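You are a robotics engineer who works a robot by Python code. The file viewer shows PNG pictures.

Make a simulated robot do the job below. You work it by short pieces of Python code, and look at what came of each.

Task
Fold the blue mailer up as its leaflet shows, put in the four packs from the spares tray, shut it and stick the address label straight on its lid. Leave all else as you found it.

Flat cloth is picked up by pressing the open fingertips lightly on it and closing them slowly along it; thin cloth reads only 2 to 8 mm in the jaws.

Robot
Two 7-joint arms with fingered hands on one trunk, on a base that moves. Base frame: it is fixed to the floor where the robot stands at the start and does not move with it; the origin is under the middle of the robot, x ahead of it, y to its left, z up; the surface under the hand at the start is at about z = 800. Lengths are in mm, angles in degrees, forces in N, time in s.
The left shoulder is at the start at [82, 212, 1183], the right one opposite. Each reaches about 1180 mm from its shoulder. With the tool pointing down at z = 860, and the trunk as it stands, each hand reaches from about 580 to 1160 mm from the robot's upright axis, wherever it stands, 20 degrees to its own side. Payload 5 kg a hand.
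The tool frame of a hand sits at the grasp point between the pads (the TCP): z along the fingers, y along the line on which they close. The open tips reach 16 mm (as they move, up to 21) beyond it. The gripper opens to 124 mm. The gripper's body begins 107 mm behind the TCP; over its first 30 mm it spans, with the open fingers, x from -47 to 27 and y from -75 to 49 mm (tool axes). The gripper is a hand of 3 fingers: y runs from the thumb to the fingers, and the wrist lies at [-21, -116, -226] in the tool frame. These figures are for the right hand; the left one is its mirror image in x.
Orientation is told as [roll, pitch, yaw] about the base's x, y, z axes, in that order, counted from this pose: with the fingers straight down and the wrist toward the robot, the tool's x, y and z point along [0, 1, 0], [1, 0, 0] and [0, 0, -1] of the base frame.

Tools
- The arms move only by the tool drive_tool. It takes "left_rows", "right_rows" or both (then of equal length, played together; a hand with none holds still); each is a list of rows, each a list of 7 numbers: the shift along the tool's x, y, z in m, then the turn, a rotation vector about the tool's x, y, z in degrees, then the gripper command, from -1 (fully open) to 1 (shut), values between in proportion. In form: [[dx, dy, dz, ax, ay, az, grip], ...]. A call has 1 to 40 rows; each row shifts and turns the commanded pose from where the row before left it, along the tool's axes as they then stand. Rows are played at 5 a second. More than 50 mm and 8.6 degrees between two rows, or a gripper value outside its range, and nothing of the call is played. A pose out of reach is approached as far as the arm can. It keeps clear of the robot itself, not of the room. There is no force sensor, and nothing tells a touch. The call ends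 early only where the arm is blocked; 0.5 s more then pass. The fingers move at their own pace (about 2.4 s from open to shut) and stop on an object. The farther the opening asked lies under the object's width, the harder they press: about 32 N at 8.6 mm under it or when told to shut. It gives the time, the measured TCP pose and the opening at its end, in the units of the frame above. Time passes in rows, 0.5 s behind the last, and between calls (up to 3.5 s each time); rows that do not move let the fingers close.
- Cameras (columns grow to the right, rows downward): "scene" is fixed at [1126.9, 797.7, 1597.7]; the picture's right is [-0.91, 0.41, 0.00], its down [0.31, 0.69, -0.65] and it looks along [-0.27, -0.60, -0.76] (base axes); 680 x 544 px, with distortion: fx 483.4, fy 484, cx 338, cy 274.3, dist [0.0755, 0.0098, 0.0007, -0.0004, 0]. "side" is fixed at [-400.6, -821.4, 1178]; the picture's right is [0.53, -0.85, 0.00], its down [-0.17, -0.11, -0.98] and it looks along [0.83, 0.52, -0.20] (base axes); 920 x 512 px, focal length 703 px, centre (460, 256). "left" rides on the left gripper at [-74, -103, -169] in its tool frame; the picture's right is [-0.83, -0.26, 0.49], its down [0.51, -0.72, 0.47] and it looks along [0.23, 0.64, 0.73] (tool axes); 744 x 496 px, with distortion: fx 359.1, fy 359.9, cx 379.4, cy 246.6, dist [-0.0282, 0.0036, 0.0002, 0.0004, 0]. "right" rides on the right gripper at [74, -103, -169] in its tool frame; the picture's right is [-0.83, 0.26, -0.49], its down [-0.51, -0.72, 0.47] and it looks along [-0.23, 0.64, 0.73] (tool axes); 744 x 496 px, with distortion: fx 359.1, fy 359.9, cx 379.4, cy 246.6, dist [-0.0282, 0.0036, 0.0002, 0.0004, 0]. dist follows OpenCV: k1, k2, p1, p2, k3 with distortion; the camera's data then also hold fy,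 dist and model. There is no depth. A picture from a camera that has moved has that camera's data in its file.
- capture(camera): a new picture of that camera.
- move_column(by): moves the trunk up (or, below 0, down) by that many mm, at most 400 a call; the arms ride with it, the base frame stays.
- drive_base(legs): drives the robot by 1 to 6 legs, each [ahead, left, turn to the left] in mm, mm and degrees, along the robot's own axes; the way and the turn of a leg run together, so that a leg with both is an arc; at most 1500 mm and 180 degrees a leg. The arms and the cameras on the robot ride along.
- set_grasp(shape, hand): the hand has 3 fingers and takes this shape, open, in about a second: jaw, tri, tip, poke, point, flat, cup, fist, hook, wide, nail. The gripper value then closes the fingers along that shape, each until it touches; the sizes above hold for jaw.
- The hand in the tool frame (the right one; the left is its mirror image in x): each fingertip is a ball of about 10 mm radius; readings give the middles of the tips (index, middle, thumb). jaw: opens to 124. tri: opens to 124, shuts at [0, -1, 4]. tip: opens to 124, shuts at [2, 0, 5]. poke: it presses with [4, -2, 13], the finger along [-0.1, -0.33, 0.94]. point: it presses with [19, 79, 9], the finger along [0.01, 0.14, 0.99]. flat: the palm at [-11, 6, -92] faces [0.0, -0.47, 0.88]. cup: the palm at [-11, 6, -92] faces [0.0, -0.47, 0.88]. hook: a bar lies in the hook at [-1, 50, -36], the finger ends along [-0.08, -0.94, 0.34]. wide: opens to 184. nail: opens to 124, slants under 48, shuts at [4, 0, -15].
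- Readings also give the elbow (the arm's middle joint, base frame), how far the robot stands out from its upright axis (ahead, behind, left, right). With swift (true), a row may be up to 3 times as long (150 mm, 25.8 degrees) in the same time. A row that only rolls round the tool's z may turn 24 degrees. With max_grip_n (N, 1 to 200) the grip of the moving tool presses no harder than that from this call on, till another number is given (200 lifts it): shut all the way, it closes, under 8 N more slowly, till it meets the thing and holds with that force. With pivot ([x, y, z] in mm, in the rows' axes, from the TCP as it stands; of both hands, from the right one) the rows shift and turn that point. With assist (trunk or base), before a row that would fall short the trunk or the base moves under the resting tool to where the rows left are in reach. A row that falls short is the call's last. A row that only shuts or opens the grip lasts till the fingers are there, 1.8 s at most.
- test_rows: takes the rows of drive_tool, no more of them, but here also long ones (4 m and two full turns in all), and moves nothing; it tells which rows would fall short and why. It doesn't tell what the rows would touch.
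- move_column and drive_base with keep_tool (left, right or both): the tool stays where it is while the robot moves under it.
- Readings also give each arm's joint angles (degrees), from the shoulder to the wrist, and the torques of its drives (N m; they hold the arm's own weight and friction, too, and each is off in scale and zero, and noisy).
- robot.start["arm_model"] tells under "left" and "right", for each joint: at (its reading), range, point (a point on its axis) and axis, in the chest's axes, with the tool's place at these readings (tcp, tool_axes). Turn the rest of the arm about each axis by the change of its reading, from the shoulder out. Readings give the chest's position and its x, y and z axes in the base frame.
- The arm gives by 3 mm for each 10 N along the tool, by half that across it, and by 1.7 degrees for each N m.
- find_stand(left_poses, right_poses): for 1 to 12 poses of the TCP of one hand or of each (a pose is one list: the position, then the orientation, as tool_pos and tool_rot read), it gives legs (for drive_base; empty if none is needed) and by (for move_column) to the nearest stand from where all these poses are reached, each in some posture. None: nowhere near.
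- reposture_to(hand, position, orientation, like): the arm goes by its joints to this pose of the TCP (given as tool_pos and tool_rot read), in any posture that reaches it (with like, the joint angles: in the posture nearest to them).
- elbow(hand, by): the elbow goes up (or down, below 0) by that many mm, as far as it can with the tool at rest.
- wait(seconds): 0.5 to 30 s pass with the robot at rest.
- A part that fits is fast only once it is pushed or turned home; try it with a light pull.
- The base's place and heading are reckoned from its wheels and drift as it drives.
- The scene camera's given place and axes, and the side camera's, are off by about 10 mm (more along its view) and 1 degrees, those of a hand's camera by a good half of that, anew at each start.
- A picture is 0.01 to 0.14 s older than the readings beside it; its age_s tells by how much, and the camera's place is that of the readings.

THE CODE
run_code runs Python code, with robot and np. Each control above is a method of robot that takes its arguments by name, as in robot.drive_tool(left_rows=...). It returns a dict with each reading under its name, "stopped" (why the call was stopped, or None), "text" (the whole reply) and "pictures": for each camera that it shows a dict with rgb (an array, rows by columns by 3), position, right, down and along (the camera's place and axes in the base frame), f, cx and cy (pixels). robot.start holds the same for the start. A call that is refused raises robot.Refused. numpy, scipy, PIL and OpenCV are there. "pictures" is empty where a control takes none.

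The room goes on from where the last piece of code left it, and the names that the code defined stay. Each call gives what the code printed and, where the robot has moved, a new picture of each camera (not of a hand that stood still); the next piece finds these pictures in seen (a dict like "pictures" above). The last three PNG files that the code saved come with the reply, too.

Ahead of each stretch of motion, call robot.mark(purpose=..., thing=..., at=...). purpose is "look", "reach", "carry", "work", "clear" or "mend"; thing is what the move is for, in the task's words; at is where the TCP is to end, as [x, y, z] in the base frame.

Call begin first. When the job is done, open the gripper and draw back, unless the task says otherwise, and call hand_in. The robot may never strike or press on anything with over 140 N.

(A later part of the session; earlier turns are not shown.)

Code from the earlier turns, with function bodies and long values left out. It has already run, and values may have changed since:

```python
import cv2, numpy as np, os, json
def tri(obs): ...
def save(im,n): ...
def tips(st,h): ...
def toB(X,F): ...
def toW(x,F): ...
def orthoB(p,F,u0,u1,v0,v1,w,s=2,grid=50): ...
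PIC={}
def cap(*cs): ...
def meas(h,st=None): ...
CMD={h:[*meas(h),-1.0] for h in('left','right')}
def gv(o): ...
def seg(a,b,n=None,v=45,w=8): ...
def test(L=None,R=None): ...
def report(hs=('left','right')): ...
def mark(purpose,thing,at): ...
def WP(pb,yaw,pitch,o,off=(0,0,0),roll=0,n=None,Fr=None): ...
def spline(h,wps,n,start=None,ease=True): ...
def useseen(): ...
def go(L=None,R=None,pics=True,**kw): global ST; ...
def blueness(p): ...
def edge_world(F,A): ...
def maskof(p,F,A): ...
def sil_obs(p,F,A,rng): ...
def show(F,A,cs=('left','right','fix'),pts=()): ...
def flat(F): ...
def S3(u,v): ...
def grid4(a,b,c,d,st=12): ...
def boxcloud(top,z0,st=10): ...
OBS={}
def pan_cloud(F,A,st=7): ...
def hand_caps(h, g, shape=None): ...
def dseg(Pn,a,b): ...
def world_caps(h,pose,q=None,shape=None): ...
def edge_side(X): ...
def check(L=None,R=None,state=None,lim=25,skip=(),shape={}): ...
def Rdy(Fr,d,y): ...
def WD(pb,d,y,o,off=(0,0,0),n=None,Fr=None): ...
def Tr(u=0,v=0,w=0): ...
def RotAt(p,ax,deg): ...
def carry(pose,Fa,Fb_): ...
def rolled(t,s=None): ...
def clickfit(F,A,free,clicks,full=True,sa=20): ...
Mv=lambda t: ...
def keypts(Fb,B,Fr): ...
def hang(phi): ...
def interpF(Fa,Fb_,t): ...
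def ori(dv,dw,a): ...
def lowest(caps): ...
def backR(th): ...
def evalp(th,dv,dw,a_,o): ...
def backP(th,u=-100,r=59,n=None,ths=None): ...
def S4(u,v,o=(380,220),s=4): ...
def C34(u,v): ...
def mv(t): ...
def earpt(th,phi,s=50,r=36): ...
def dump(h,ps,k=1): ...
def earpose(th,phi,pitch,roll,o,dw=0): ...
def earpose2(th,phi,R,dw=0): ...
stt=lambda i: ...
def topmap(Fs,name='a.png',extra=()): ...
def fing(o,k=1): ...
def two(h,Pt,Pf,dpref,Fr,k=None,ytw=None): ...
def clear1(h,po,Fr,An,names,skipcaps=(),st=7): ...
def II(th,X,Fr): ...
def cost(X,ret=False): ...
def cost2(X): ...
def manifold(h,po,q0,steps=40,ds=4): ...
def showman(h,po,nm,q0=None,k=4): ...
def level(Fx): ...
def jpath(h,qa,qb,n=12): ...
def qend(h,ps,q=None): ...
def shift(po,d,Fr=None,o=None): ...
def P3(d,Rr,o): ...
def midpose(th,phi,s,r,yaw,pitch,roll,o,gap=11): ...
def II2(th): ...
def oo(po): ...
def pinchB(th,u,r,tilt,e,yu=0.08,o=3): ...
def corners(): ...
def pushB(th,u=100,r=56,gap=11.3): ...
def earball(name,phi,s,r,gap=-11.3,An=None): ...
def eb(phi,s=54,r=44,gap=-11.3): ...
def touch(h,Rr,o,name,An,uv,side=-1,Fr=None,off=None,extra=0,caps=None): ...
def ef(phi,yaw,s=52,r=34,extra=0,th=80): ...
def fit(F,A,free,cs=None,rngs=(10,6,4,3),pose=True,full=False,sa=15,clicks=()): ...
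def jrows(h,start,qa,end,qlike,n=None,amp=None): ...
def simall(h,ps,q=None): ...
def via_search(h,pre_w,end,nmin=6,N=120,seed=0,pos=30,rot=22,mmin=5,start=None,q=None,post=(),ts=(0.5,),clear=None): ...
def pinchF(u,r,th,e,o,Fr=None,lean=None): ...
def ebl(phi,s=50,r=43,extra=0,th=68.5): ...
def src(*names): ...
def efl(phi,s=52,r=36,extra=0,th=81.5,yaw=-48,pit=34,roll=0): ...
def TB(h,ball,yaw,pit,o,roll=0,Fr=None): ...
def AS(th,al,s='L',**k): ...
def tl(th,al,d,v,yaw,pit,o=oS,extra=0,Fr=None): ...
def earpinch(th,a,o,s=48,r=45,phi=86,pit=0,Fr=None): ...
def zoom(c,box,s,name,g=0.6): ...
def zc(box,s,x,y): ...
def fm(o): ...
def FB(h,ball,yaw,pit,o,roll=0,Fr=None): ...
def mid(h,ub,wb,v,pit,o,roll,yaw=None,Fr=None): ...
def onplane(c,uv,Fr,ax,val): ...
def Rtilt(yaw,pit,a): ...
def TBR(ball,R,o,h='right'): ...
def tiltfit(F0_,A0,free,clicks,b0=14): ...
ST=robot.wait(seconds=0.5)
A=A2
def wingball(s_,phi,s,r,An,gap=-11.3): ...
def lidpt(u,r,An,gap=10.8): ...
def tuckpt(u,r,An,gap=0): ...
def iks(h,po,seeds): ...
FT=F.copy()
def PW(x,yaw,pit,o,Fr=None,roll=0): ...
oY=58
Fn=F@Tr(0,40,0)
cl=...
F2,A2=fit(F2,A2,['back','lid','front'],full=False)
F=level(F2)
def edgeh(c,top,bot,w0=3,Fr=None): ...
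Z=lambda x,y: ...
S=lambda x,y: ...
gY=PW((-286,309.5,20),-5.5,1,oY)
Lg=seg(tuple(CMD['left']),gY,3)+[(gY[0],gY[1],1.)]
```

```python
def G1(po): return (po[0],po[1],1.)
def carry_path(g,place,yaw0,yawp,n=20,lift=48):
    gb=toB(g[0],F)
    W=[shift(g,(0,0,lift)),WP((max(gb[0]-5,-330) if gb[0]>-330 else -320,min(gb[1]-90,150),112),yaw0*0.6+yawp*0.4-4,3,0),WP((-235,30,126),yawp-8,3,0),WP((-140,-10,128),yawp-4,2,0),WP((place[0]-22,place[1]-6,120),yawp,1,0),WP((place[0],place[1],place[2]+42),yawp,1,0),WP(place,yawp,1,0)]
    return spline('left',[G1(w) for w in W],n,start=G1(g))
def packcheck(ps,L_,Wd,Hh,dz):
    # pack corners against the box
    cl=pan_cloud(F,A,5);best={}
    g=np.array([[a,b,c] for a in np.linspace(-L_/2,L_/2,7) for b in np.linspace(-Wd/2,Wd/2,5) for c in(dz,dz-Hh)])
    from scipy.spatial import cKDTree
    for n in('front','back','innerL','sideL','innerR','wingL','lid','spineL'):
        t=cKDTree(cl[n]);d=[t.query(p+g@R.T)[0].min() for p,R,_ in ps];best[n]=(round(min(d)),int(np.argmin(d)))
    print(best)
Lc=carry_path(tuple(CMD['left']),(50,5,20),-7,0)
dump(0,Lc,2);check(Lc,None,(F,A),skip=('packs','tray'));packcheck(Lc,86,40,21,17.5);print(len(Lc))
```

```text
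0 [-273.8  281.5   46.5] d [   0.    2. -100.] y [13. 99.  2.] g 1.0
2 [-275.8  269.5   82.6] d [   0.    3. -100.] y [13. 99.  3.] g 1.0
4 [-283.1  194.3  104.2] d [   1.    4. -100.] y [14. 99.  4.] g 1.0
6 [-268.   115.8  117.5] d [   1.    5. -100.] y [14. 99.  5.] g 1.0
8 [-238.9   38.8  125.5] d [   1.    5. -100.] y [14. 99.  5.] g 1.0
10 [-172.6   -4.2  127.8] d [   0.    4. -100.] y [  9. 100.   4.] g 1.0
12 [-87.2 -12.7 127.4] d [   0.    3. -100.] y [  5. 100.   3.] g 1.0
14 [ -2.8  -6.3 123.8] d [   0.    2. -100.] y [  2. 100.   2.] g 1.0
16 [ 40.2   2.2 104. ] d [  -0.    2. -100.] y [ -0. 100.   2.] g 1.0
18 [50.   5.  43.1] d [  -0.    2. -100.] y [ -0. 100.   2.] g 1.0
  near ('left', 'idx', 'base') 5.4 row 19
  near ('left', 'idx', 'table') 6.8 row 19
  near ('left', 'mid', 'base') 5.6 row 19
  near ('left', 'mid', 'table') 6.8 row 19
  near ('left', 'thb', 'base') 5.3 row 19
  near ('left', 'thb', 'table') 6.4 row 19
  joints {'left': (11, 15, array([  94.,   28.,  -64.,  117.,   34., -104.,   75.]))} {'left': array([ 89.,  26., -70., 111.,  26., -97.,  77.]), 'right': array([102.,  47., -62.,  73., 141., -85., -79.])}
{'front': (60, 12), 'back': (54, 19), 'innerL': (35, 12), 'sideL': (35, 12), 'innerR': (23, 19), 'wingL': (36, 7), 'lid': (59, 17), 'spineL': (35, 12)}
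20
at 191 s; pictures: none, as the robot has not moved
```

```python
def back_path(p,pre,o1,o2,n=19):
    pb=toB(p[0],F);gb=toB(pre[0],F);yp=np.degrees(np.arctan2(-(F[:3,:3].T@pre[1])[0,1],(F[:3,:3].T@pre[1])[1,1]))
    W=[shift(p,(0,0,42),o=o1),WP((pb[0]-22,pb[1]-8,112),-2,1,o1),WP((min(-140,pb[0]-70),-14,122),-5,2,o1),WP((-238,28,122),-6+yp*0.3,3,o2),WP((max(gb[0],-320),min(gb[1]-90,170),108),yp*0.7-2,3,o2),shift(pre,(0,-12,18)),pre]
    return spline('left',W,n,start=shift(p,(0,0,0),o=o1))
mark('carry','yellow pack (SENSORS) into the mailer',Lc[-1][0])
go(Lc,None)
pl=Lc[-1];oG=73
preG=PW((-306.5,392.5,58),3.3,1,oG)
Lb_=back_path(pl,preG,56,oG)
check(Lb_,None,(F,A),skip=('tray',))
mark('reach','green pack (SEALS)',preG[0])
go([shift(pl,(0,0,0),o=56)]+Lb_,None)
```

```text
t 195.7
left B [47.1  0.8 18.9] err [-2.9 -4.2 -1.1] rot [ 0.4  0.1 -0.5] open 32.8 q [89.0, 27.0, -70.9, 112.3, 26.2, -96.4, 77.1] elbow [-403. -195.  156.]
   tips [[56.5, 25.1, 15.1], [30.7, 26.5, 15.0], [46.7, -28.7, 15.1]] tool [[-9.1, 24.3, 4.4], [16.7, 25.4, 4.6], [0.2, -29.6, 3.1]] tq [35.49, -4.67, 14.15, 3.12, -1.43, 0.91, -0.77]
right B [230.4  36.6 205.1] err [ 0.3 -0.1  0.1] rot [0.1 0.  0.1] open 63.6 q [102.1, 47.1, -63.3, 72.9, 141.9, -84.9, -79.6] elbow [ 524. -351.  283.]
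   tips [[193.0, 23.8, 222.0], [190.8, 46.2, 222.8], [265.5, 39.9, 179.9]] tool [[8.6, 41.7, 6.1], [-13.9, 41.8, 5.3], [0.6, -43.3, 2.7]] tq [40.33, 6.37, 16.66, 4.85, 1.85, 0.19, 0.41]
  near ('left', 'thb', 'packs') 23.7 row 19
  joints {'left': (13, 2, array([  94.,   28.,  -66.,  116.,   33., -102.,   74.]))} {'left': array([100.,  33., -58.,  55.,  47., -62.,  28.]), 'right': array([102.,  47., -63.,  73., 142., -85., -80.])}
t 201.4
left B [-289.   362.9   58.7] err [ 2.8 -2.2  0.7] rot [ 0.2  0.2 -0.5] open 72.2 q [99.9, 33.7, -57.7, 56.7, 47.2, -61.8, 28.0] elbow [-458. -176.  248.]
   tips [[-281.3, 409.5, 55.0], [-306.1, 408.5, 54.7], [-287.7, 316.4, 53.5]] tool [[-8.6, 46.4, 4.6], [16.2, 45.8, 5.0], [-0.4, -46.6, 4.2]] tq [46.26, 1.81, 11.9, 2.9, -0.26, 1.66, -0.83]
right B [230.5  36.9 205. ] err [0.4 0.1 0. ] rot [0.1 0.  0.1] open 63.6 q [102.2, 47.1, -63.3, 72.9, 141.9, -85.0, -79.5] elbow [ 524. -351.  283.]
   tips [[193.1, 24.0, 221.9], [190.9, 46.4, 222.7], [265.6, 40.2, 179.8]] tool [[8.6, 41.7, 6.1], [-13.9, 41.8, 5.3], [0.6, -43.3, 2.7]] tq [39.49, 6.44, 17.13, 4.65, 1.91, 0.16, 0.39]
at 201 s; pictures: scene, left, side
```

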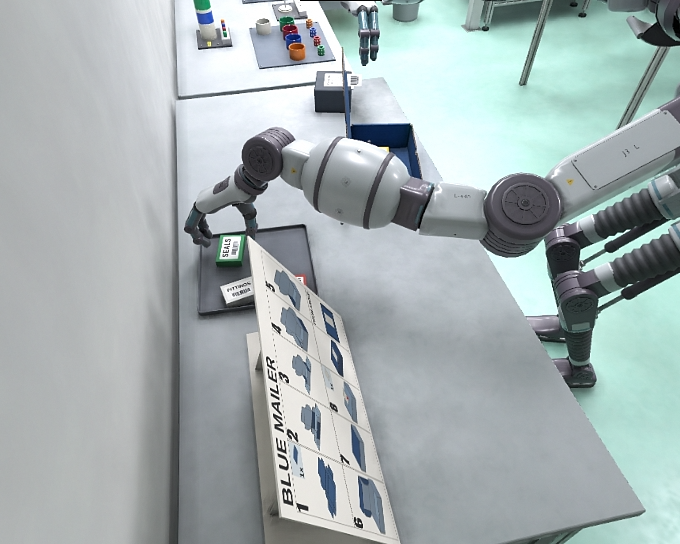

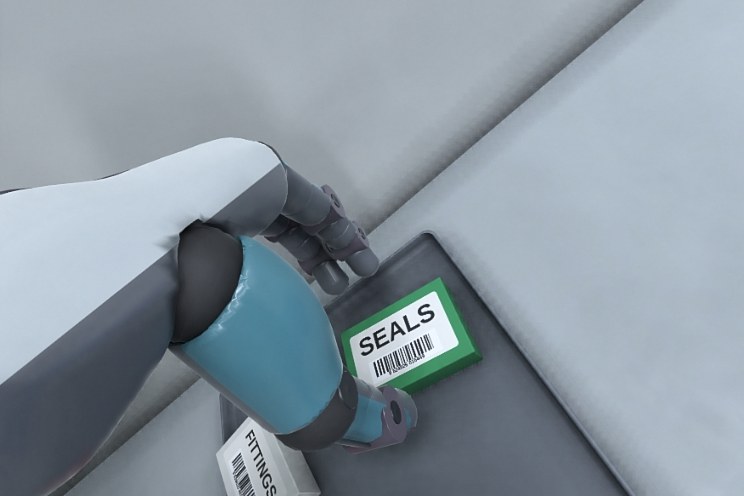

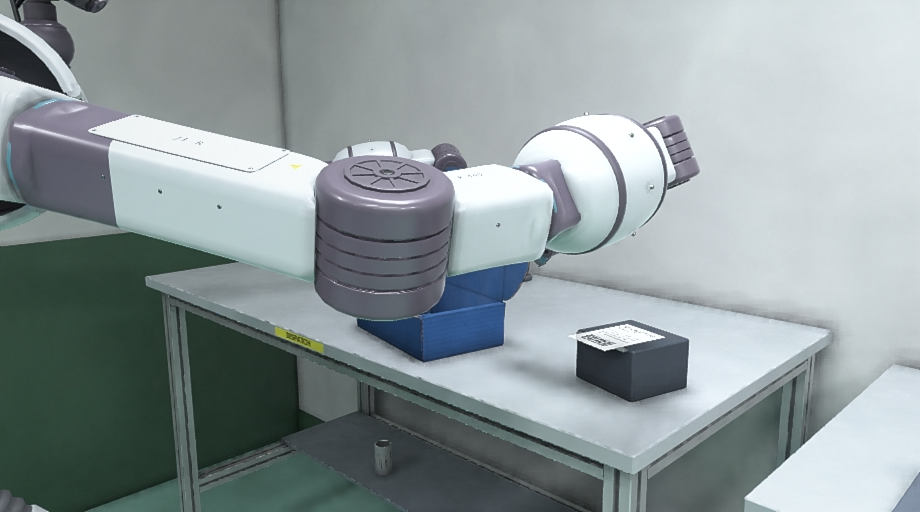

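```python
useseen();cap('right')
for nm,p,h_ in[('Gbr',(440.5,277),20.5),('Gfr',(473,349),20.5),('Gbl',(341,334),20.5),('Wbr',(248,417),24),('Wbl',(216,455),24)]: print(nm,np.round(onplane('left',np.array(p,float),FT,2,h_),1))
print(toB(meas('left')[0],FT))
zoom('right',(170,220,400,440),4.5,'a',0.7)
```

```text
Gbr [-263.1  422.3   20.5]
Gfr [-261.4  368.7   20.5]
Gbl [-346.8  418.1   20.5]
Wbr [-435.1  388.4   24. ]
Wbl [-467.2  371.7   24. ]
[-303.6  390.4   58.7]
at 201 s; pictures: a.png
```

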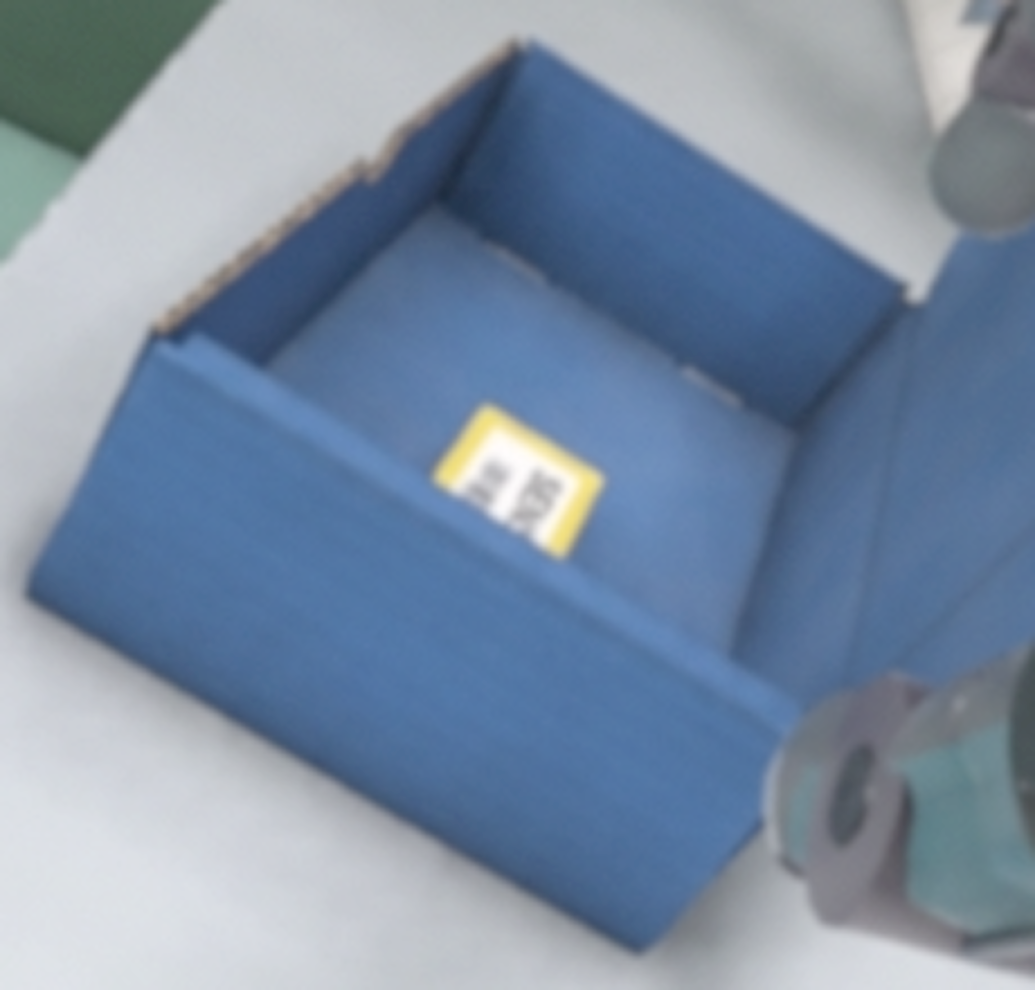

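```python
gG=PW((-306.8,394.5,18.7),2.8,1,oG)
mark('reach','green pack (SEALS)',gG[0])
go(seg(tuple(CMD['left']),gG,2)+[G1(gG)],None)
assert 45<ST['left_opening']<58
Lc=carry_path(tuple(CMD['left']),(50,4,40.8),1,0,n=21)
packcheck(Lc,85,55,18,16);check(Lc,None,(F,A),skip=('packs','tray'))
mark('carry','green pack (SEALS) into the mailer',Lc[-1][0])
go(Lc,None)
```

```text
t 203.7
left B [-289.3  363.5   20.1] err [ 2.7 -3.6  1.4] rot [ 0.3  0.1 -0.5] open 49.9 q [97.7, 32.8, -57.5, 54.8, 46.4, -58.6, 27.2] elbow [-447. -177.  234.]
   tips [[-280.3, 396.6, 16.2], [-305.8, 395.9, 17.5], [-289.6, 326.2, 15.9]] tool [[-9.4, 32.9, 4.6], [16.1, 32.5, 3.4], [0.6, -37.4, 3.4]] tq [46.6, 1.27, 11.59, 3.05, -0.22, 1.56, -0.9]
right B [230.4  36.5 205.2] err [ 0.4 -0.2  0.2] rot [0.1 0.  0.1] open 63.6 q [102.2, 47.1, -63.3, 72.9, 141.9, -84.9, -79.5] elbow [ 524. -351.  283.]
   tips [[193.0, 23.7, 222.1], [190.9, 46.1, 222.9], [265.6, 39.9, 180.0]] tool [[8.6, 41.7, 6.1], [-13.9, 41.8, 5.3], [0.6, -43.3, 2.7]] tq [40.21, 6.49, 16.87, 5.1, 1.79, 0.27, 0.39]
{'front': (55, 15), 'back': (49, 22), 'innerL': (37, 15), 'sideL': (36, 15), 'innerR': (24, 22), 'wingL': (37, 10), 'lid': (52, 20), 'spineL': (36, 15)}
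  joints {'left': (11, 19, array([  94.,   27.,  -65.,  115.,   33., -104.,   75.]))} {'left': array([ 90.,  26., -69., 112.,  28., -99.,  76.]), 'right': array([102.,  47., -63.,  73., 142., -85., -80.])}
t 208.7
left B [50.2  1.4 40.7] err [ 0.2 -2.6 -0.1] rot [ 0.   0.1 -0.4] open 49.5 q [90.5, 26.3, -69.8, 112.5, 27.9, -98.3, 76.6] elbow [-398. -190.  166.]
   tips [[59.8, 34.3, 36.7], [34.8, 34.5, 37.8], [51.5, -36.0, 37.0]] tool [[-9.4, 32.9, 4.6], [15.6, 32.9, 3.5], [-1.6, -37.5, 3.0]] tq [33.47, -4.24, 12.24, 1.08, -0.88, 0.71, -0.88]
right B [230.4  35.8 205.9] err [ 0.4 -0.9  0.9] rot [0.1 0.  0.1] open 63.6 q [102.2, 47.1, -63.3, 72.9, 141.9, -84.9, -79.5] elbow [ 524. -351.  283.]
   tips [[193.0, 23.0, 222.8], [190.9, 45.4, 223.6], [265.6, 39.2, 180.7]] tool [[8.6, 41.7, 6.1], [-13.9, 41.8, 5.3], [0.6, -43.3, 2.7]] tq [39.53, 6.92, 16.62, 4.85, 1.83, 0.26, 0.36]
at 209 s; pictures: scene, left, side
```

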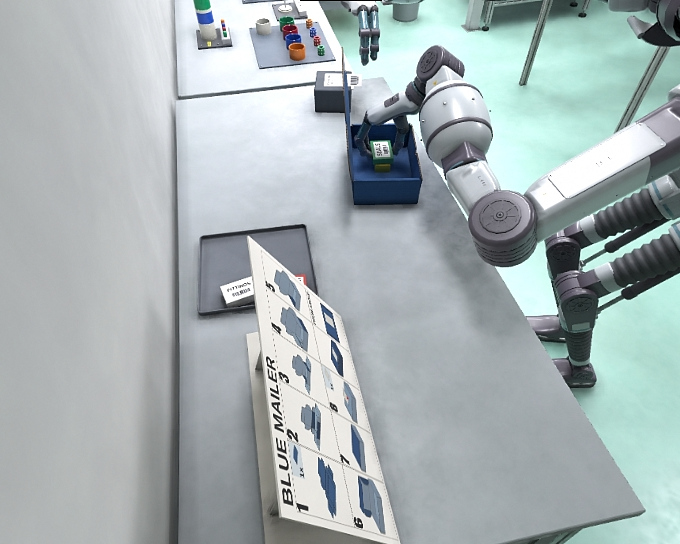

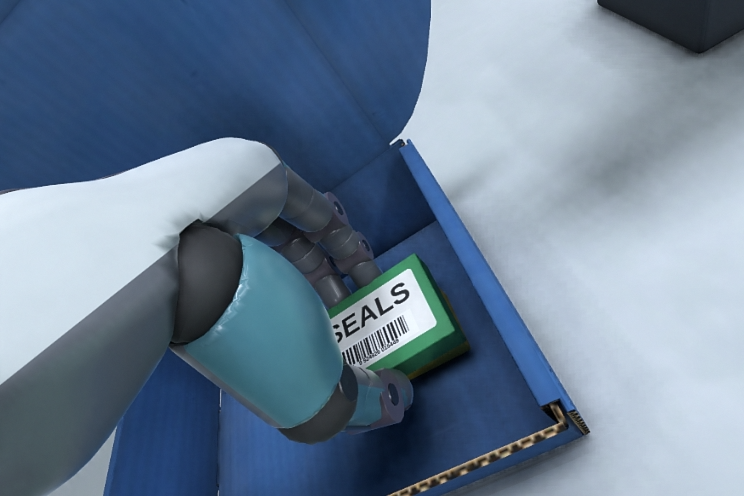

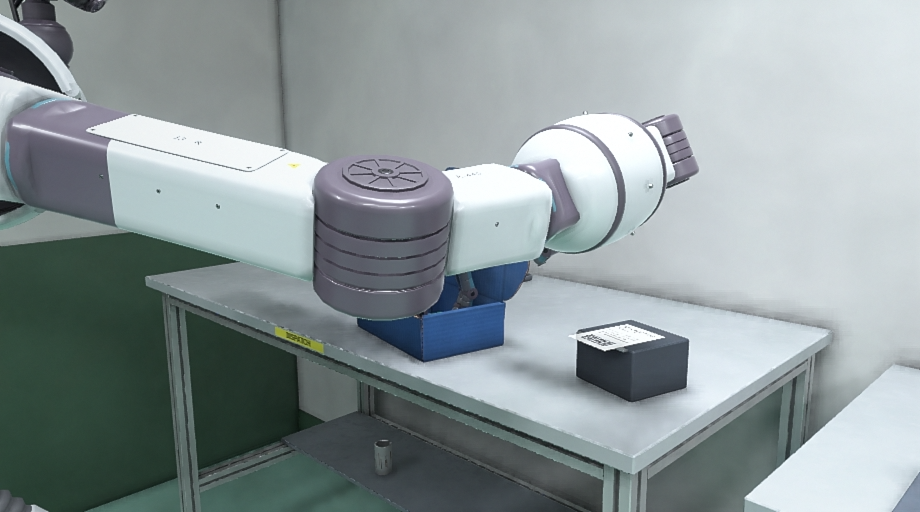

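```python
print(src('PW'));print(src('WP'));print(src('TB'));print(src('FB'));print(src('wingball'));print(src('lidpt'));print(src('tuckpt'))
cap()
save(PIC['left']['rgb'],'a.png');save(PIC['right']['rgb'],'b.png');save(cv2.resize(PIC['scene']['rgb'],None,fx=2,fy=2,interpolation=cv2.INTER_CUBIC),'c.png')
report()
```

```text
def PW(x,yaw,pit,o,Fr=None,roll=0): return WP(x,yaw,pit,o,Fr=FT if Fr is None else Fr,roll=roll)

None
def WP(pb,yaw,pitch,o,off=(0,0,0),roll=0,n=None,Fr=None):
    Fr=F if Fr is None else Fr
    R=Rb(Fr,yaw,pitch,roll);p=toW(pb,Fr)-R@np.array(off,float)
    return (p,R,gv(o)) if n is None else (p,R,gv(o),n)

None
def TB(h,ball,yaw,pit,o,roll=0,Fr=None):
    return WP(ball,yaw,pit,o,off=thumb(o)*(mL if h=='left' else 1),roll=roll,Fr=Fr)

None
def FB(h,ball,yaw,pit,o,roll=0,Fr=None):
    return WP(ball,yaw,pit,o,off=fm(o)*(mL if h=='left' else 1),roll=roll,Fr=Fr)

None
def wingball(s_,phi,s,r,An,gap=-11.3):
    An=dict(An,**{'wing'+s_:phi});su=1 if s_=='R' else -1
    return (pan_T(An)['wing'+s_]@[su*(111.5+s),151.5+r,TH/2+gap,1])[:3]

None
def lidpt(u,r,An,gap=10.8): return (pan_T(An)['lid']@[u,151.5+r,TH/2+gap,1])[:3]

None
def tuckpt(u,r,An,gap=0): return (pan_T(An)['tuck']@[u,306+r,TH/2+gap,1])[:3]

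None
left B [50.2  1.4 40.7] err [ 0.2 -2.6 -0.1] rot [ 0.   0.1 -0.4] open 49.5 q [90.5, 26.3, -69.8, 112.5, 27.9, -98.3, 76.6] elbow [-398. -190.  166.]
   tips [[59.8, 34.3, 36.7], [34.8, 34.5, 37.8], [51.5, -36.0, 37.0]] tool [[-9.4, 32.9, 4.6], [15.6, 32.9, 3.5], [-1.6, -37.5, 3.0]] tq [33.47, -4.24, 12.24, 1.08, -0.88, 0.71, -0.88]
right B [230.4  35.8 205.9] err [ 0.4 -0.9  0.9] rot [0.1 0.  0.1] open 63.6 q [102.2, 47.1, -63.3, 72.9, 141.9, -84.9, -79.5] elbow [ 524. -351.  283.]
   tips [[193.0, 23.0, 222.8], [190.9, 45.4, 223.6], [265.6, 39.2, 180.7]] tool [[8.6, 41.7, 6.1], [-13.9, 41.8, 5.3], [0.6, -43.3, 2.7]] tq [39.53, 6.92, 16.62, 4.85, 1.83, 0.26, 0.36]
at 209 s; pictures: a.png, b.png, c.png
```

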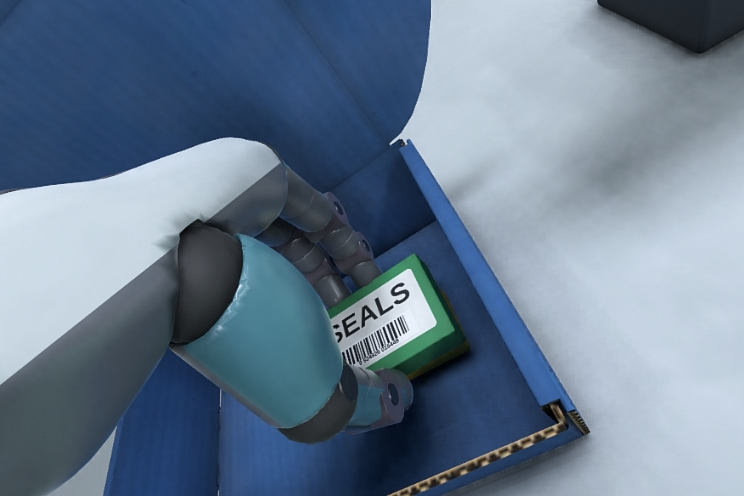

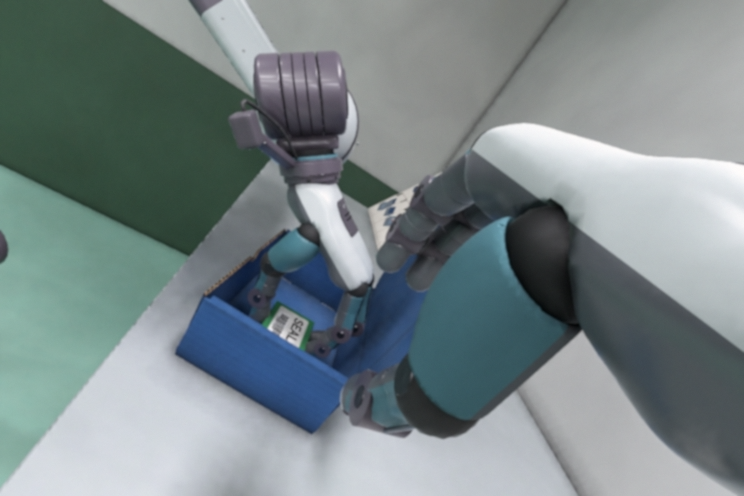

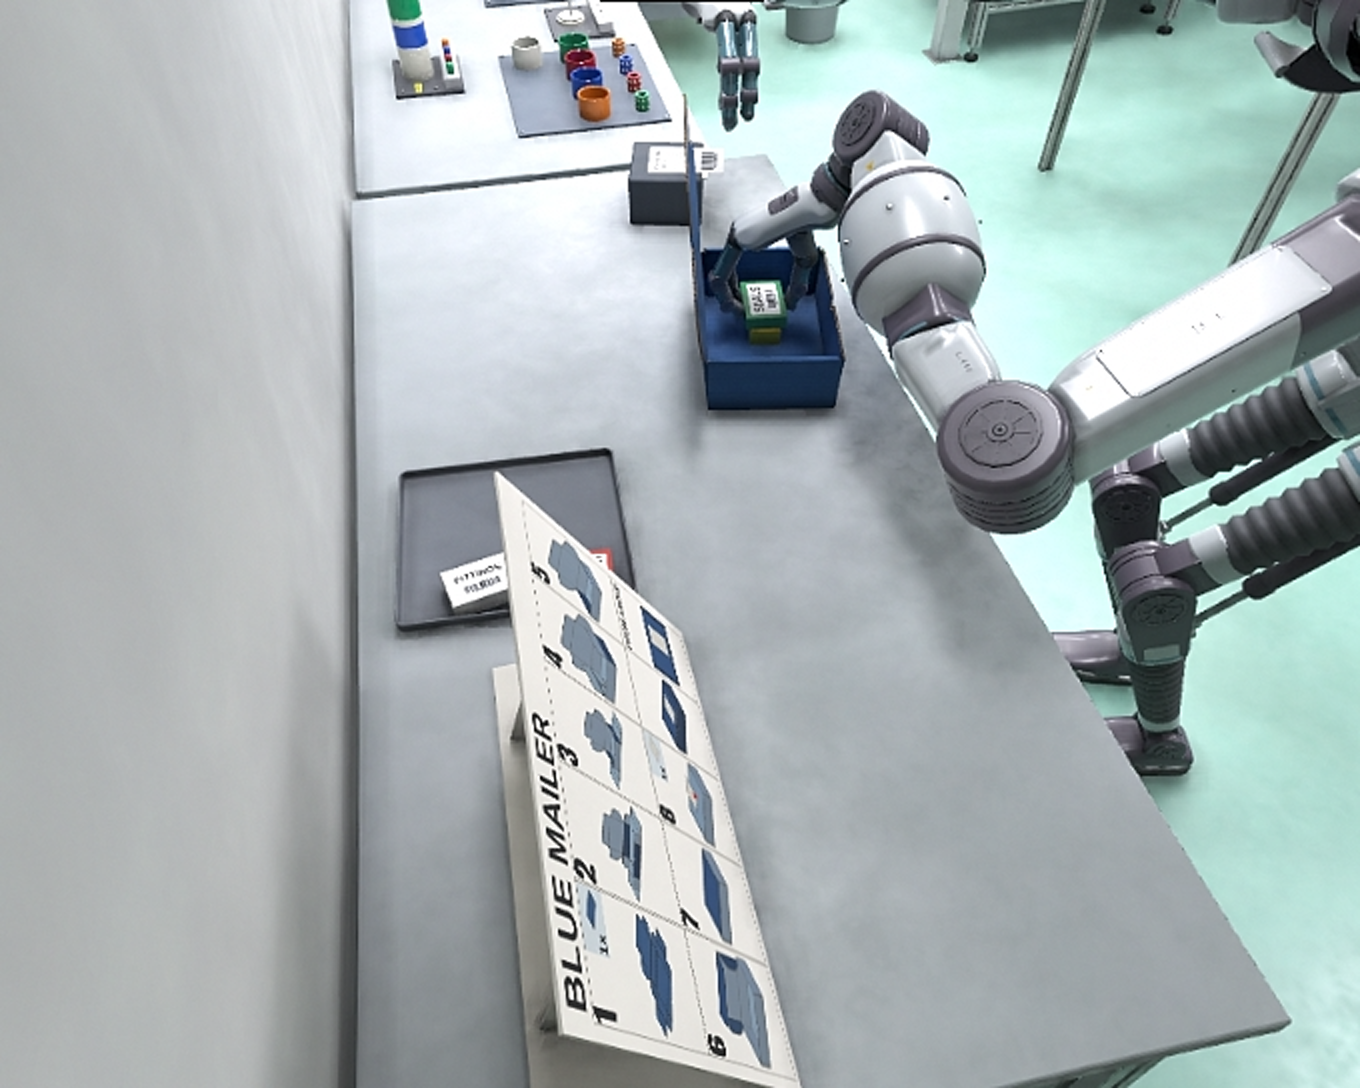

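```python
pl=Lc[-1]
pre=PW((-428-2.7,350+3,62),26,1,88)
Lp=[shift(pl,(0,0,0),o=68)]+back_path(pl,pre,68,88)
print(len(Lp));dump(0,Lp)
check(Lp,None,(F,A),skip=('packs',))
g=PW((-428-2.7,350+3,19),26,1,88)
check(Lp+seg(pre,g,2),None,(F,A),skip=('packs',))
test(Lp+seg(pre,g,2),None)
print(toB(toW([0,0,0],FT),F), list(OBS))
```

```text
20
0 [50.   4.  40.8] d [  -0.    2. -100.] y [ -0. 100.   2.] g -0.1
1 [50.   4.  67.1] d [  -0.    2. -100.] y [ -0. 100.   2.] g -0.1
2 [46.3  2.6 94.7] d [   0.    2. -100.] y [  1. 100.   2.] g -0.1
3 [ 22.3  -5.8 113. ] d [   0.    2. -100.] y [  4. 100.   2.] g -0.1
4 [ -9.4 -12.4 117. ] d [   0.    2. -100.] y [  5. 100.   2.] g -0.1
5 [-50.4 -16.6 119.8] d [   0.    3. -100.] y [  6. 100.   3.] g -0.1
6 [-95.9 -17.4 121.5] d [   0.    3. -100.] y [  7. 100.   3.] g -0.1
7 [-139.5  -14.1  122. ] d [   0.    3. -100.] y [  9. 100.   3.] g -0.1
8 [-184.5   -3.8  122. ] d [   0.    4. -100.] y [  4. 100.   4.] g -0.23
9 [-226.8   16.8  122. ] d [  -0.    5. -100.] y [ -0. 100.   5.] g -0.37
10 [-252.    48.8  121.4] d [  -0.    5. -100.] y [ -6. 100.   5.] g -0.42
11 [-274.3   87.4  118.2] d [  -1.    5. -100.] y [-13.  99.   5.] g -0.42
12 [-296.2  128.   113.4] d [  -1.    5. -100.] y [-19.  98.   5.] g -0.42
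13 [-318.   166.6  108.4] d [  -1.    5. -100.] y [-25.  97.   5.] g -0.42
14 [-341.4  203.   104.3] d [  -1.    4. -100.] y [-29.  96.   5.] g -0.42
15 [-366.3  238.6  100.3] d [  -1.    4. -100.] y [-32.  95.   4.] g -0.42
16 [-388.5  270.4   95.3] d [  -1.    3. -100.] y [-36.  93.   3.] g -0.42
17 [-405.5  296.3   88.9] d [  -1.    2. -100.] y [-38.  92.   2.] g -0.42
18 [-416.2  315.4   81.1] d [  -1.    2. -100.] y [-41.  91.   2.] g -0.42
19 [-417.1  329.3   62. ] d [  -1.    2. -100.] y [-41.  91.   2.] g -0.42
  joints {'left': (13, 3, array([  94.,   29.,  -65.,  117.,   34., -102.,   74.]))} {'left': array([ 97.,  42., -56.,  63.,  39., -70.,  49.]), 'right': array([102.,  47., -63.,  73., 142., -85., -80.])}
  near ('left', 'idx', 'tray') -0.8 row 21
  near ('left', 'mid', 'tray') -2.1 row 21
  near ('left', 'thb', 'tray') -2.6 row 21
  near ('left', 'idx', 'table') 6.5 row 21
  near ('left', 'mid', 'table') 6.5 row 21
  near ('left', 'thb', 'table') 4.6 row 21
  joints {'left': (13, 3, array([  94.,   29.,  -65.,  117.,   34., -102.,   74.]))} {'left': array([ 95.,  41., -57.,  61.,  38., -67.,  50.]), 'right': array([102.,  47., -63.,  73., 142., -85., -80.])}
22 rows: every row is in reach
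left fingertips at the last pose, as now bent (base frame): [[1083.0, 107.0, 817.0], [1083.0, 132.0, 818.0], [1013.0, 114.0, 817.0]]
[  2.8 -36.5   0. ] ['leaflet', 'disp', 'label', 'tray', 'packs']
at 209 s; pictures: scene, side
```

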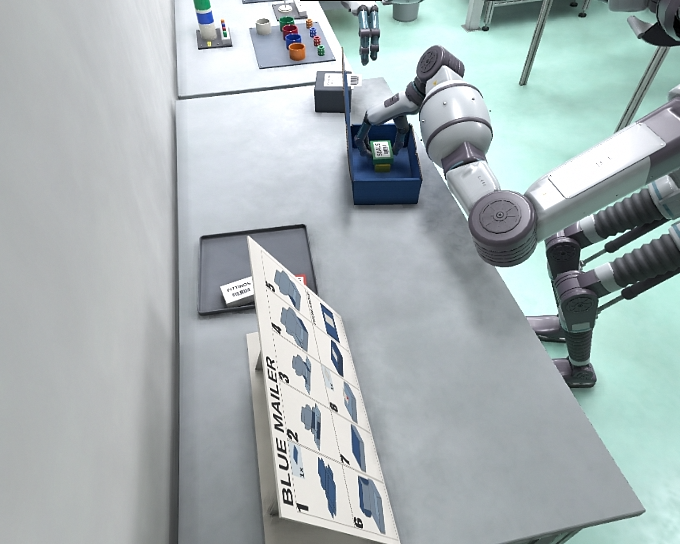

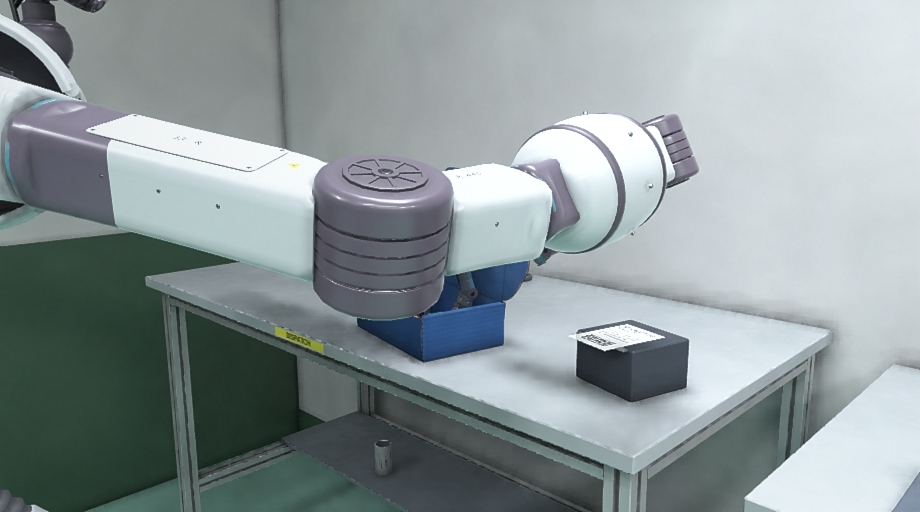

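```python
check(Lp+seg(pre,g,2),None,None,lim=70,skip=('packs','tray'))
mark('reach','white FITTINGS pack in the spares tray',pre[0])
go(Lp,None)
```

```text
near ('left', 'palm', 'leaflet') 58.5 row 18
  near ('left', 'flange', 'leaflet') 52.2 row 20
  near ('left', 'wrist', 'leaflet') 46.9 row 21
  near ('left', 'idx', 'table') 6.5 row 21
  near ('left', 'mid', 'table') 6.5 row 21
  near ('left', 'thb', 'table') 4.6 row 21
  joints {'left': (13, 3, array([  94.,   29.,  -65.,  117.,   34., -102.,   74.]))} {'left': array([ 95.,  41., -57.,  61.,  38., -67.,  50.]), 'right': array([102.,  47., -63.,  73., 142., -85., -80.])}
t 214.7
left B [-415.2  327.8   60.2] err [ 1.9 -1.5 -1.8] rot [ 0.3  0.3 -0.5] open 87.6 q [96.8, 42.3, -56.2, 63.9, 38.4, -70.1, 49.0] elbow [-518. -210.  245.]
   tips [[-428.7, 380.6, 56.8], [-451.5, 370.0, 56.3], [-393.9, 277.5, 54.5]] tool [[-8.9, 53.7, 4.7], [16.2, 53.1, 5.2], [0.8, -54.7, 4.4]] tq [43.77, 4.43, 12.68, 1.97, -1.02, 1.31, -0.85]
right B [230.4  36.5 205.1] err [ 0.4 -0.2  0.1] rot [0.1 0.  0.1] open 63.6 q [102.1, 47.0, -63.3, 72.9, 141.9, -84.9, -79.5] elbow [ 524. -351.  283.]
   tips [[193.0, 23.7, 222.0], [190.9, 46.1, 222.8], [265.6, 39.9, 179.9]] tool [[8.6, 41.7, 6.1], [-13.9, 41.8, 5.3], [0.6, -43.3, 2.7]] tq [39.91, 6.71, 16.78, 5.08, 1.78, 0.25, 0.37]
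at 215 s; pictures: scene, left, side
```

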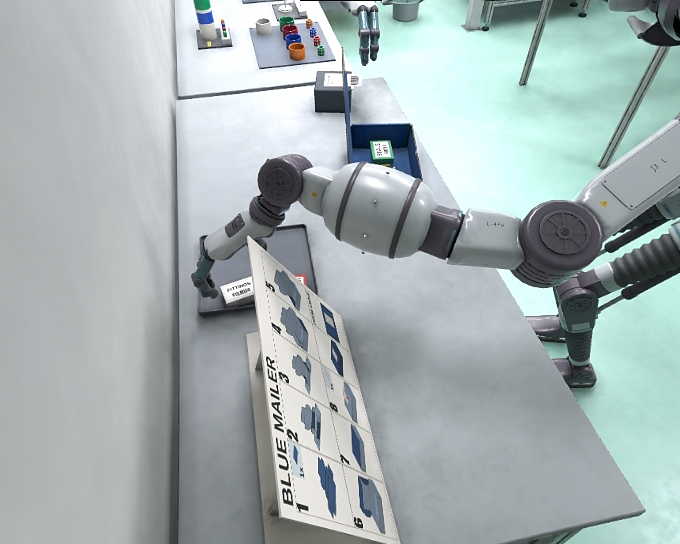

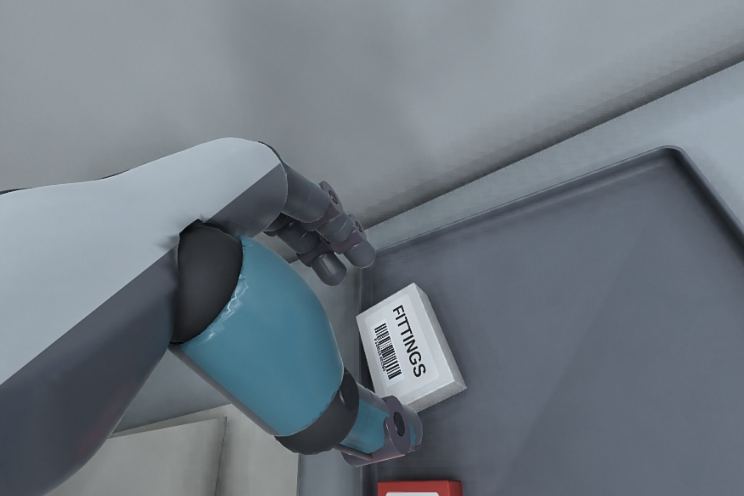

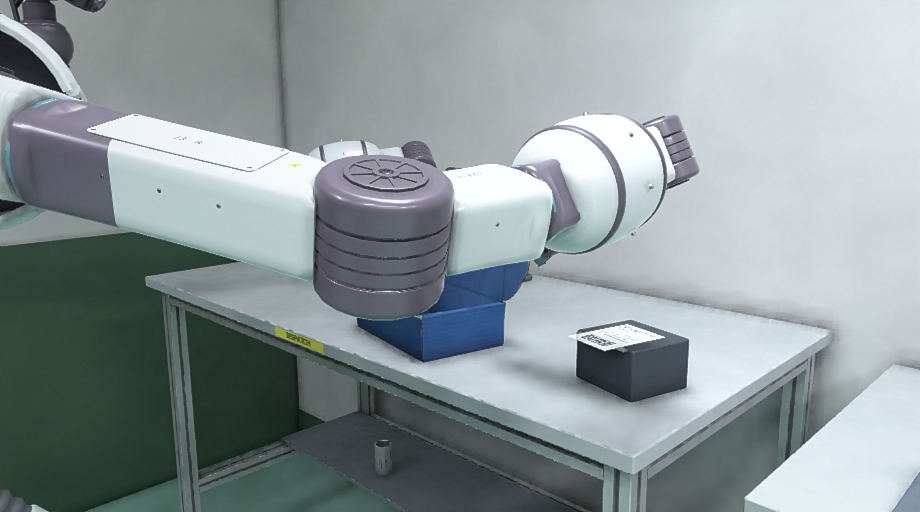

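```python
useseen()
box=(330,230,510,496);zoom('left',box,5,'a',0.8)
print(np.round(toB(tips(ST,'left'),FT),1), toB(meas('left')[0],FT))
```

```text
[[-443.9  403.9   56.8]
 [-466.3  392.6   56.3]
 [-405.9  301.9   54.5]] [-428.7  351.5   60.2]
at 215 s; pictures: a.png
```

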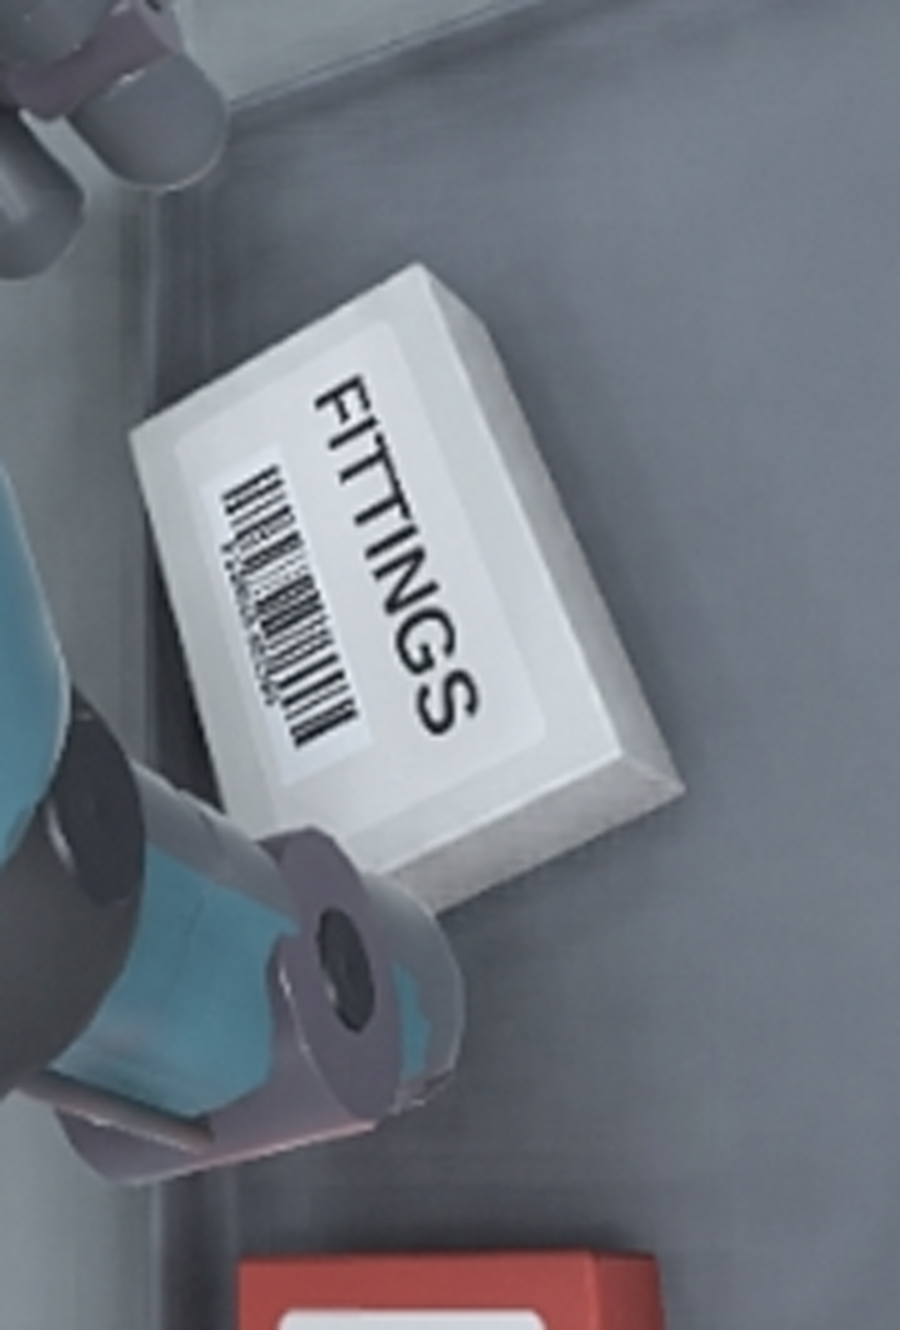

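```python
z=lambda x_,y_: zc(box,5,x_,y_)
bot=onplane('left',z(686,790),FT,2,3);bot2=onplane('left',z(487,325),FT,2,3);print('bottom',bot,bot2)
for h in(22,24,26):
    c1,c2,c3=[onplane('left',z(*p),FT,2,h) for p in((130,436),(420,263),(621,752))]
    d=c2-c3;print(h,c1,c2,c3,'centre',(c1+c3)/2,'L',np.linalg.norm(d),'W',np.linalg.norm(c2-c1),'yaw',np.degrees(np.arctan2(-d[0],d[1])),np.degrees(np.arctan2((c2-c1)[1],(c2-c1)[0])))
for h in (21,22.5,24):
    r1,r2=[onplane('left',z(*p),FT,2,h) for p in((239,1258),(591,1250))];print('red',h,r1,r2,np.linalg.norm(r1-r2))
print('red bottom',onplane('left',z(657,1258),FT,2,3))
for h in(8,12,16):
  print('rim',h,[np.round(onplane('left',z(*p),FT,2,h)) for p in((160,200),(158,400),(160,1250),(240,110),(540,2))])
print('floor edge',[np.round(onplane('left',z(*p),FT,2,3)) for p in((212,220),(212,380),(230,1200))])
print(np.round(toB(OBS['tray'],FT).min(0)),np.round(toB(OBS['tray'],FT).max(0)))
```

```text
bottom [-390.7  330.5    3. ] [-421.3  394.3    3. ]
22 [-468.2  373.5   22. ] [-423.1  395.9   22. ] [-391.9  330.9   22. ] centre [-430.   352.2   22. ] L 72.04350736121042 W 50.30217818563782 yaw 25.704946245116584 26.40565780996634
24 [-466.7  372.7   24. ] [-422.   394.8   24. ] [-391.1  330.5   24. ] centre [-428.9  351.6   24. ] L 71.33499714997092 W 49.8074825746451 yaw 25.7049462451166 26.40565780996636
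26 [-465.2  371.9   26. ] [-421.   393.8   26. ] [-390.4  330.2   26. ] centre [-427.8  351.    26. ] L 70.62648693873143 W 49.31278696365243 yaw 25.70494624511661 26.405657809966353
red 21 [-435.1  275.6   21. ] [-393.9  282.1   21. ] 41.723154989673425
red 22.5 [-434.2  275.7   22.5] [-393.3  282.1   22.5] 41.416916782012756
red 24 [-433.4  275.8   24. ] [-392.8  282.2   24. ] 41.11067857435214
red bottom [-393.3  281.6    3. ]
rim 8 [array([-481.,  421.,    8.]), array([-474.,  385.,    8.]), array([-454.,  274.,    8.]), array([-467.,  436.,    8.]), array([-414.,  446.,    8.])]
rim 12 [array([-478.,  418.,   12.]), array([-472.,  383.,   12.]), array([-451.,  274.,   12.]), array([-464.,  433.,   12.]), array([-412.,  443.,   12.])]
rim 16 [array([-475.,  416.,   16.]), array([-469.,  381.,   16.]), array([-449.,  274.,   16.]), array([-462.,  430.,   16.]), array([-410.,  440.,   16.])]
floor edge [array([-473.,  418.,    3.]), array([-468.,  390.,    3.]), array([-448.,  280.,    3.])]
[-483.  190.   -1.] [-212.  471.   10.]
at 215 s; pictures: none, as the robot has not moved
```

```python
g=PW((-425,355.4,23.3),26.4,1,88)
Lg=seg(tuple(CMD['left']),g,2)+[G1(g)]
mark('reach','white FITTINGS pack',g[0])
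go(Lg,None,max_grip_n=16)
print(np.round(toB(tips(ST,'left'),FT),1), toB(meas('left')[0],FT))
Lc=carry_path(tuple(CMD['left']),(-14,1,22.8),26.4-2,0,n=21)
dump(0,Lc);packcheck(Lc,62,72,23,19)
chk=[(p,R,gv(71)) for p,R,_ in Lc]+[shift(Lc[-1],(0,0,0),o=82)]
check(chk,None,(F,A),skip=('packs','tray'))
```

```text
t 216.8
left B [-412.2  330.2   24.2] err [-0.9 -1.3  0.9] rot [ 0.3  0.3 -0.4] open 68.6 q [95.3, 41.1, -57.4, 61.9, 37.3, -67.4, 50.7] elbow [-510. -209.  231.]
   tips [[-421.7, 372.7, 20.4], [-443.5, 363.3, 20.2], [-392.5, 287.6, 19.2]] tool [[-8.8, 42.5, 4.8], [14.9, 42.9, 5.1], [-0.4, -47.1, 3.8]] tq [43.06, 5.1, 12.79, 1.88, -0.93, 1.19, -0.84]
right B [230.4  36.4 205.3] err [ 0.3 -0.3  0.3] rot [0.1 0.  0.1] open 63.6 q [102.2, 47.1, -63.3, 72.9, 141.9, -84.9, -79.5] elbow [ 524. -351.  283.]
   tips [[193.0, 23.6, 222.2], [190.8, 46.0, 223.0], [265.5, 39.7, 180.1]] tool [[8.6, 41.7, 6.1], [-13.9, 41.8, 5.3], [0.6, -43.3, 2.7]] tq [40.25, 7.06, 16.96, 5.07, 1.8, 0.29, 0.38]
[[-436.6  396.2   20.4]
 [-458.1  386.2   20.2]
 [-404.9  312.    19.2]] [-425.8  354.    24.2]
0 [-411.4  331.6   49.9] d [  -1.    2. -100.] y [-42.  91.   2.] g 1.0
1 [-411.4  331.6   71.3] d [  -1.    2. -100.] y [-42.  91.   2.] g 1.0
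2 [-408.2  325.    81.2] d [  -1.    2. -100.] y [-39.  92.   2.] g 1.0
3 [-398.4  305.    89.7] d [  -1.    3. -100.] y [-35.  94.   3.] g 1.0
4 [-382.6  273.    96.7] d [  -1.    3. -100.] y [-31.  95.   3.] g 1.0
5 [-362.4  232.5  102.4] d [  -1.    4. -100.] y [-27.  96.   4.] g 1.0
6 [-340.4  189.   107.3] d [  -1.    4. -100.] y [-23.  97.   5.] g 1.0
7 [-320.  150.  112.] d [  -1.    5. -100.] y [-18.  98.   5.] g 1.0
8 [-299.7  115.   116.9] d [  -1.    5. -100.] y [-10.  99.   5.] g 1.0
9 [-276.4   80.2  121.4] d [  -0.    5. -100.] y [ -1. 100.   5.] g 1.0
10 [-251.5   48.1  124.7] d [   0.    5. -100.] y [  8. 100.   5.] g 1.0
11 [-225.3   21.6  126.4] d [   1.    5. -100.] y [13. 99.  5.] g 1.0
12 [-188.9    2.5  127.4] d [   0.    4. -100.] y [10. 99.  4.] g 1.0
13 [-149.6   -8.5  128. ] d [   0.    4. -100.] y [  8. 100.   4.] g 1.0
14 [-111.1  -11.6  127.4] d [   0.    3. -100.] y [  5. 100.   3.] g 1.0
15 [-70.   -9.8 125. ] d [   0.    2. -100.] y [  3. 100.   2.] g 1.0
16 [-39.9  -5.8 121. ] d [   0.    2. -100.] y [  0. 100.   2.] g 1.0
17 [-23.4  -1.7 103.8] d [  -0.    2. -100.] y [ -0. 100.   2.] g 1.0
18 [-14.3   0.9  70.9] d [  -0.    2. -100.] y [ -0. 100.   2.] g 1.0
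19 [-14.    1.   45.4] d [  -0.    2. -100.] y [ -0. 100.   2.] g 1.0
20 [-14.    1.   22.8] d [  -0.    2. -100.] y [ -0. 100.   2.] g 1.0
{'front': (44, 20), 'back': (42, 20), 'innerL': (33, 14), 'sideL': (33, 14), 'innerR': (99, 20), 'wingL': (39, 11), 'lid': (47, 18), 'spineL': (33, 14)}
  near ('left', 'thb', 'base') 7.2 row 21
  near ('left', 'idx', 'back') 6.1 row 21
  near ('left', 'idx', 'lid') 6.9 row 21
  near ('left', 'mid', 'back') 6.2 row 21
  near ('left', 'mid', 'lid') 6.9 row 21
  joints {'left': (13, 16, array([  93.,   36.,  -63.,  122.,   37., -102.,   73.]))} {'left': array([ 88.,  34., -68., 117.,  28., -95.,  75.]), 'right': array([102.,  47., -63.,  73., 142., -85., -80.])}
at 217 s; pictures: scene, left, side
```

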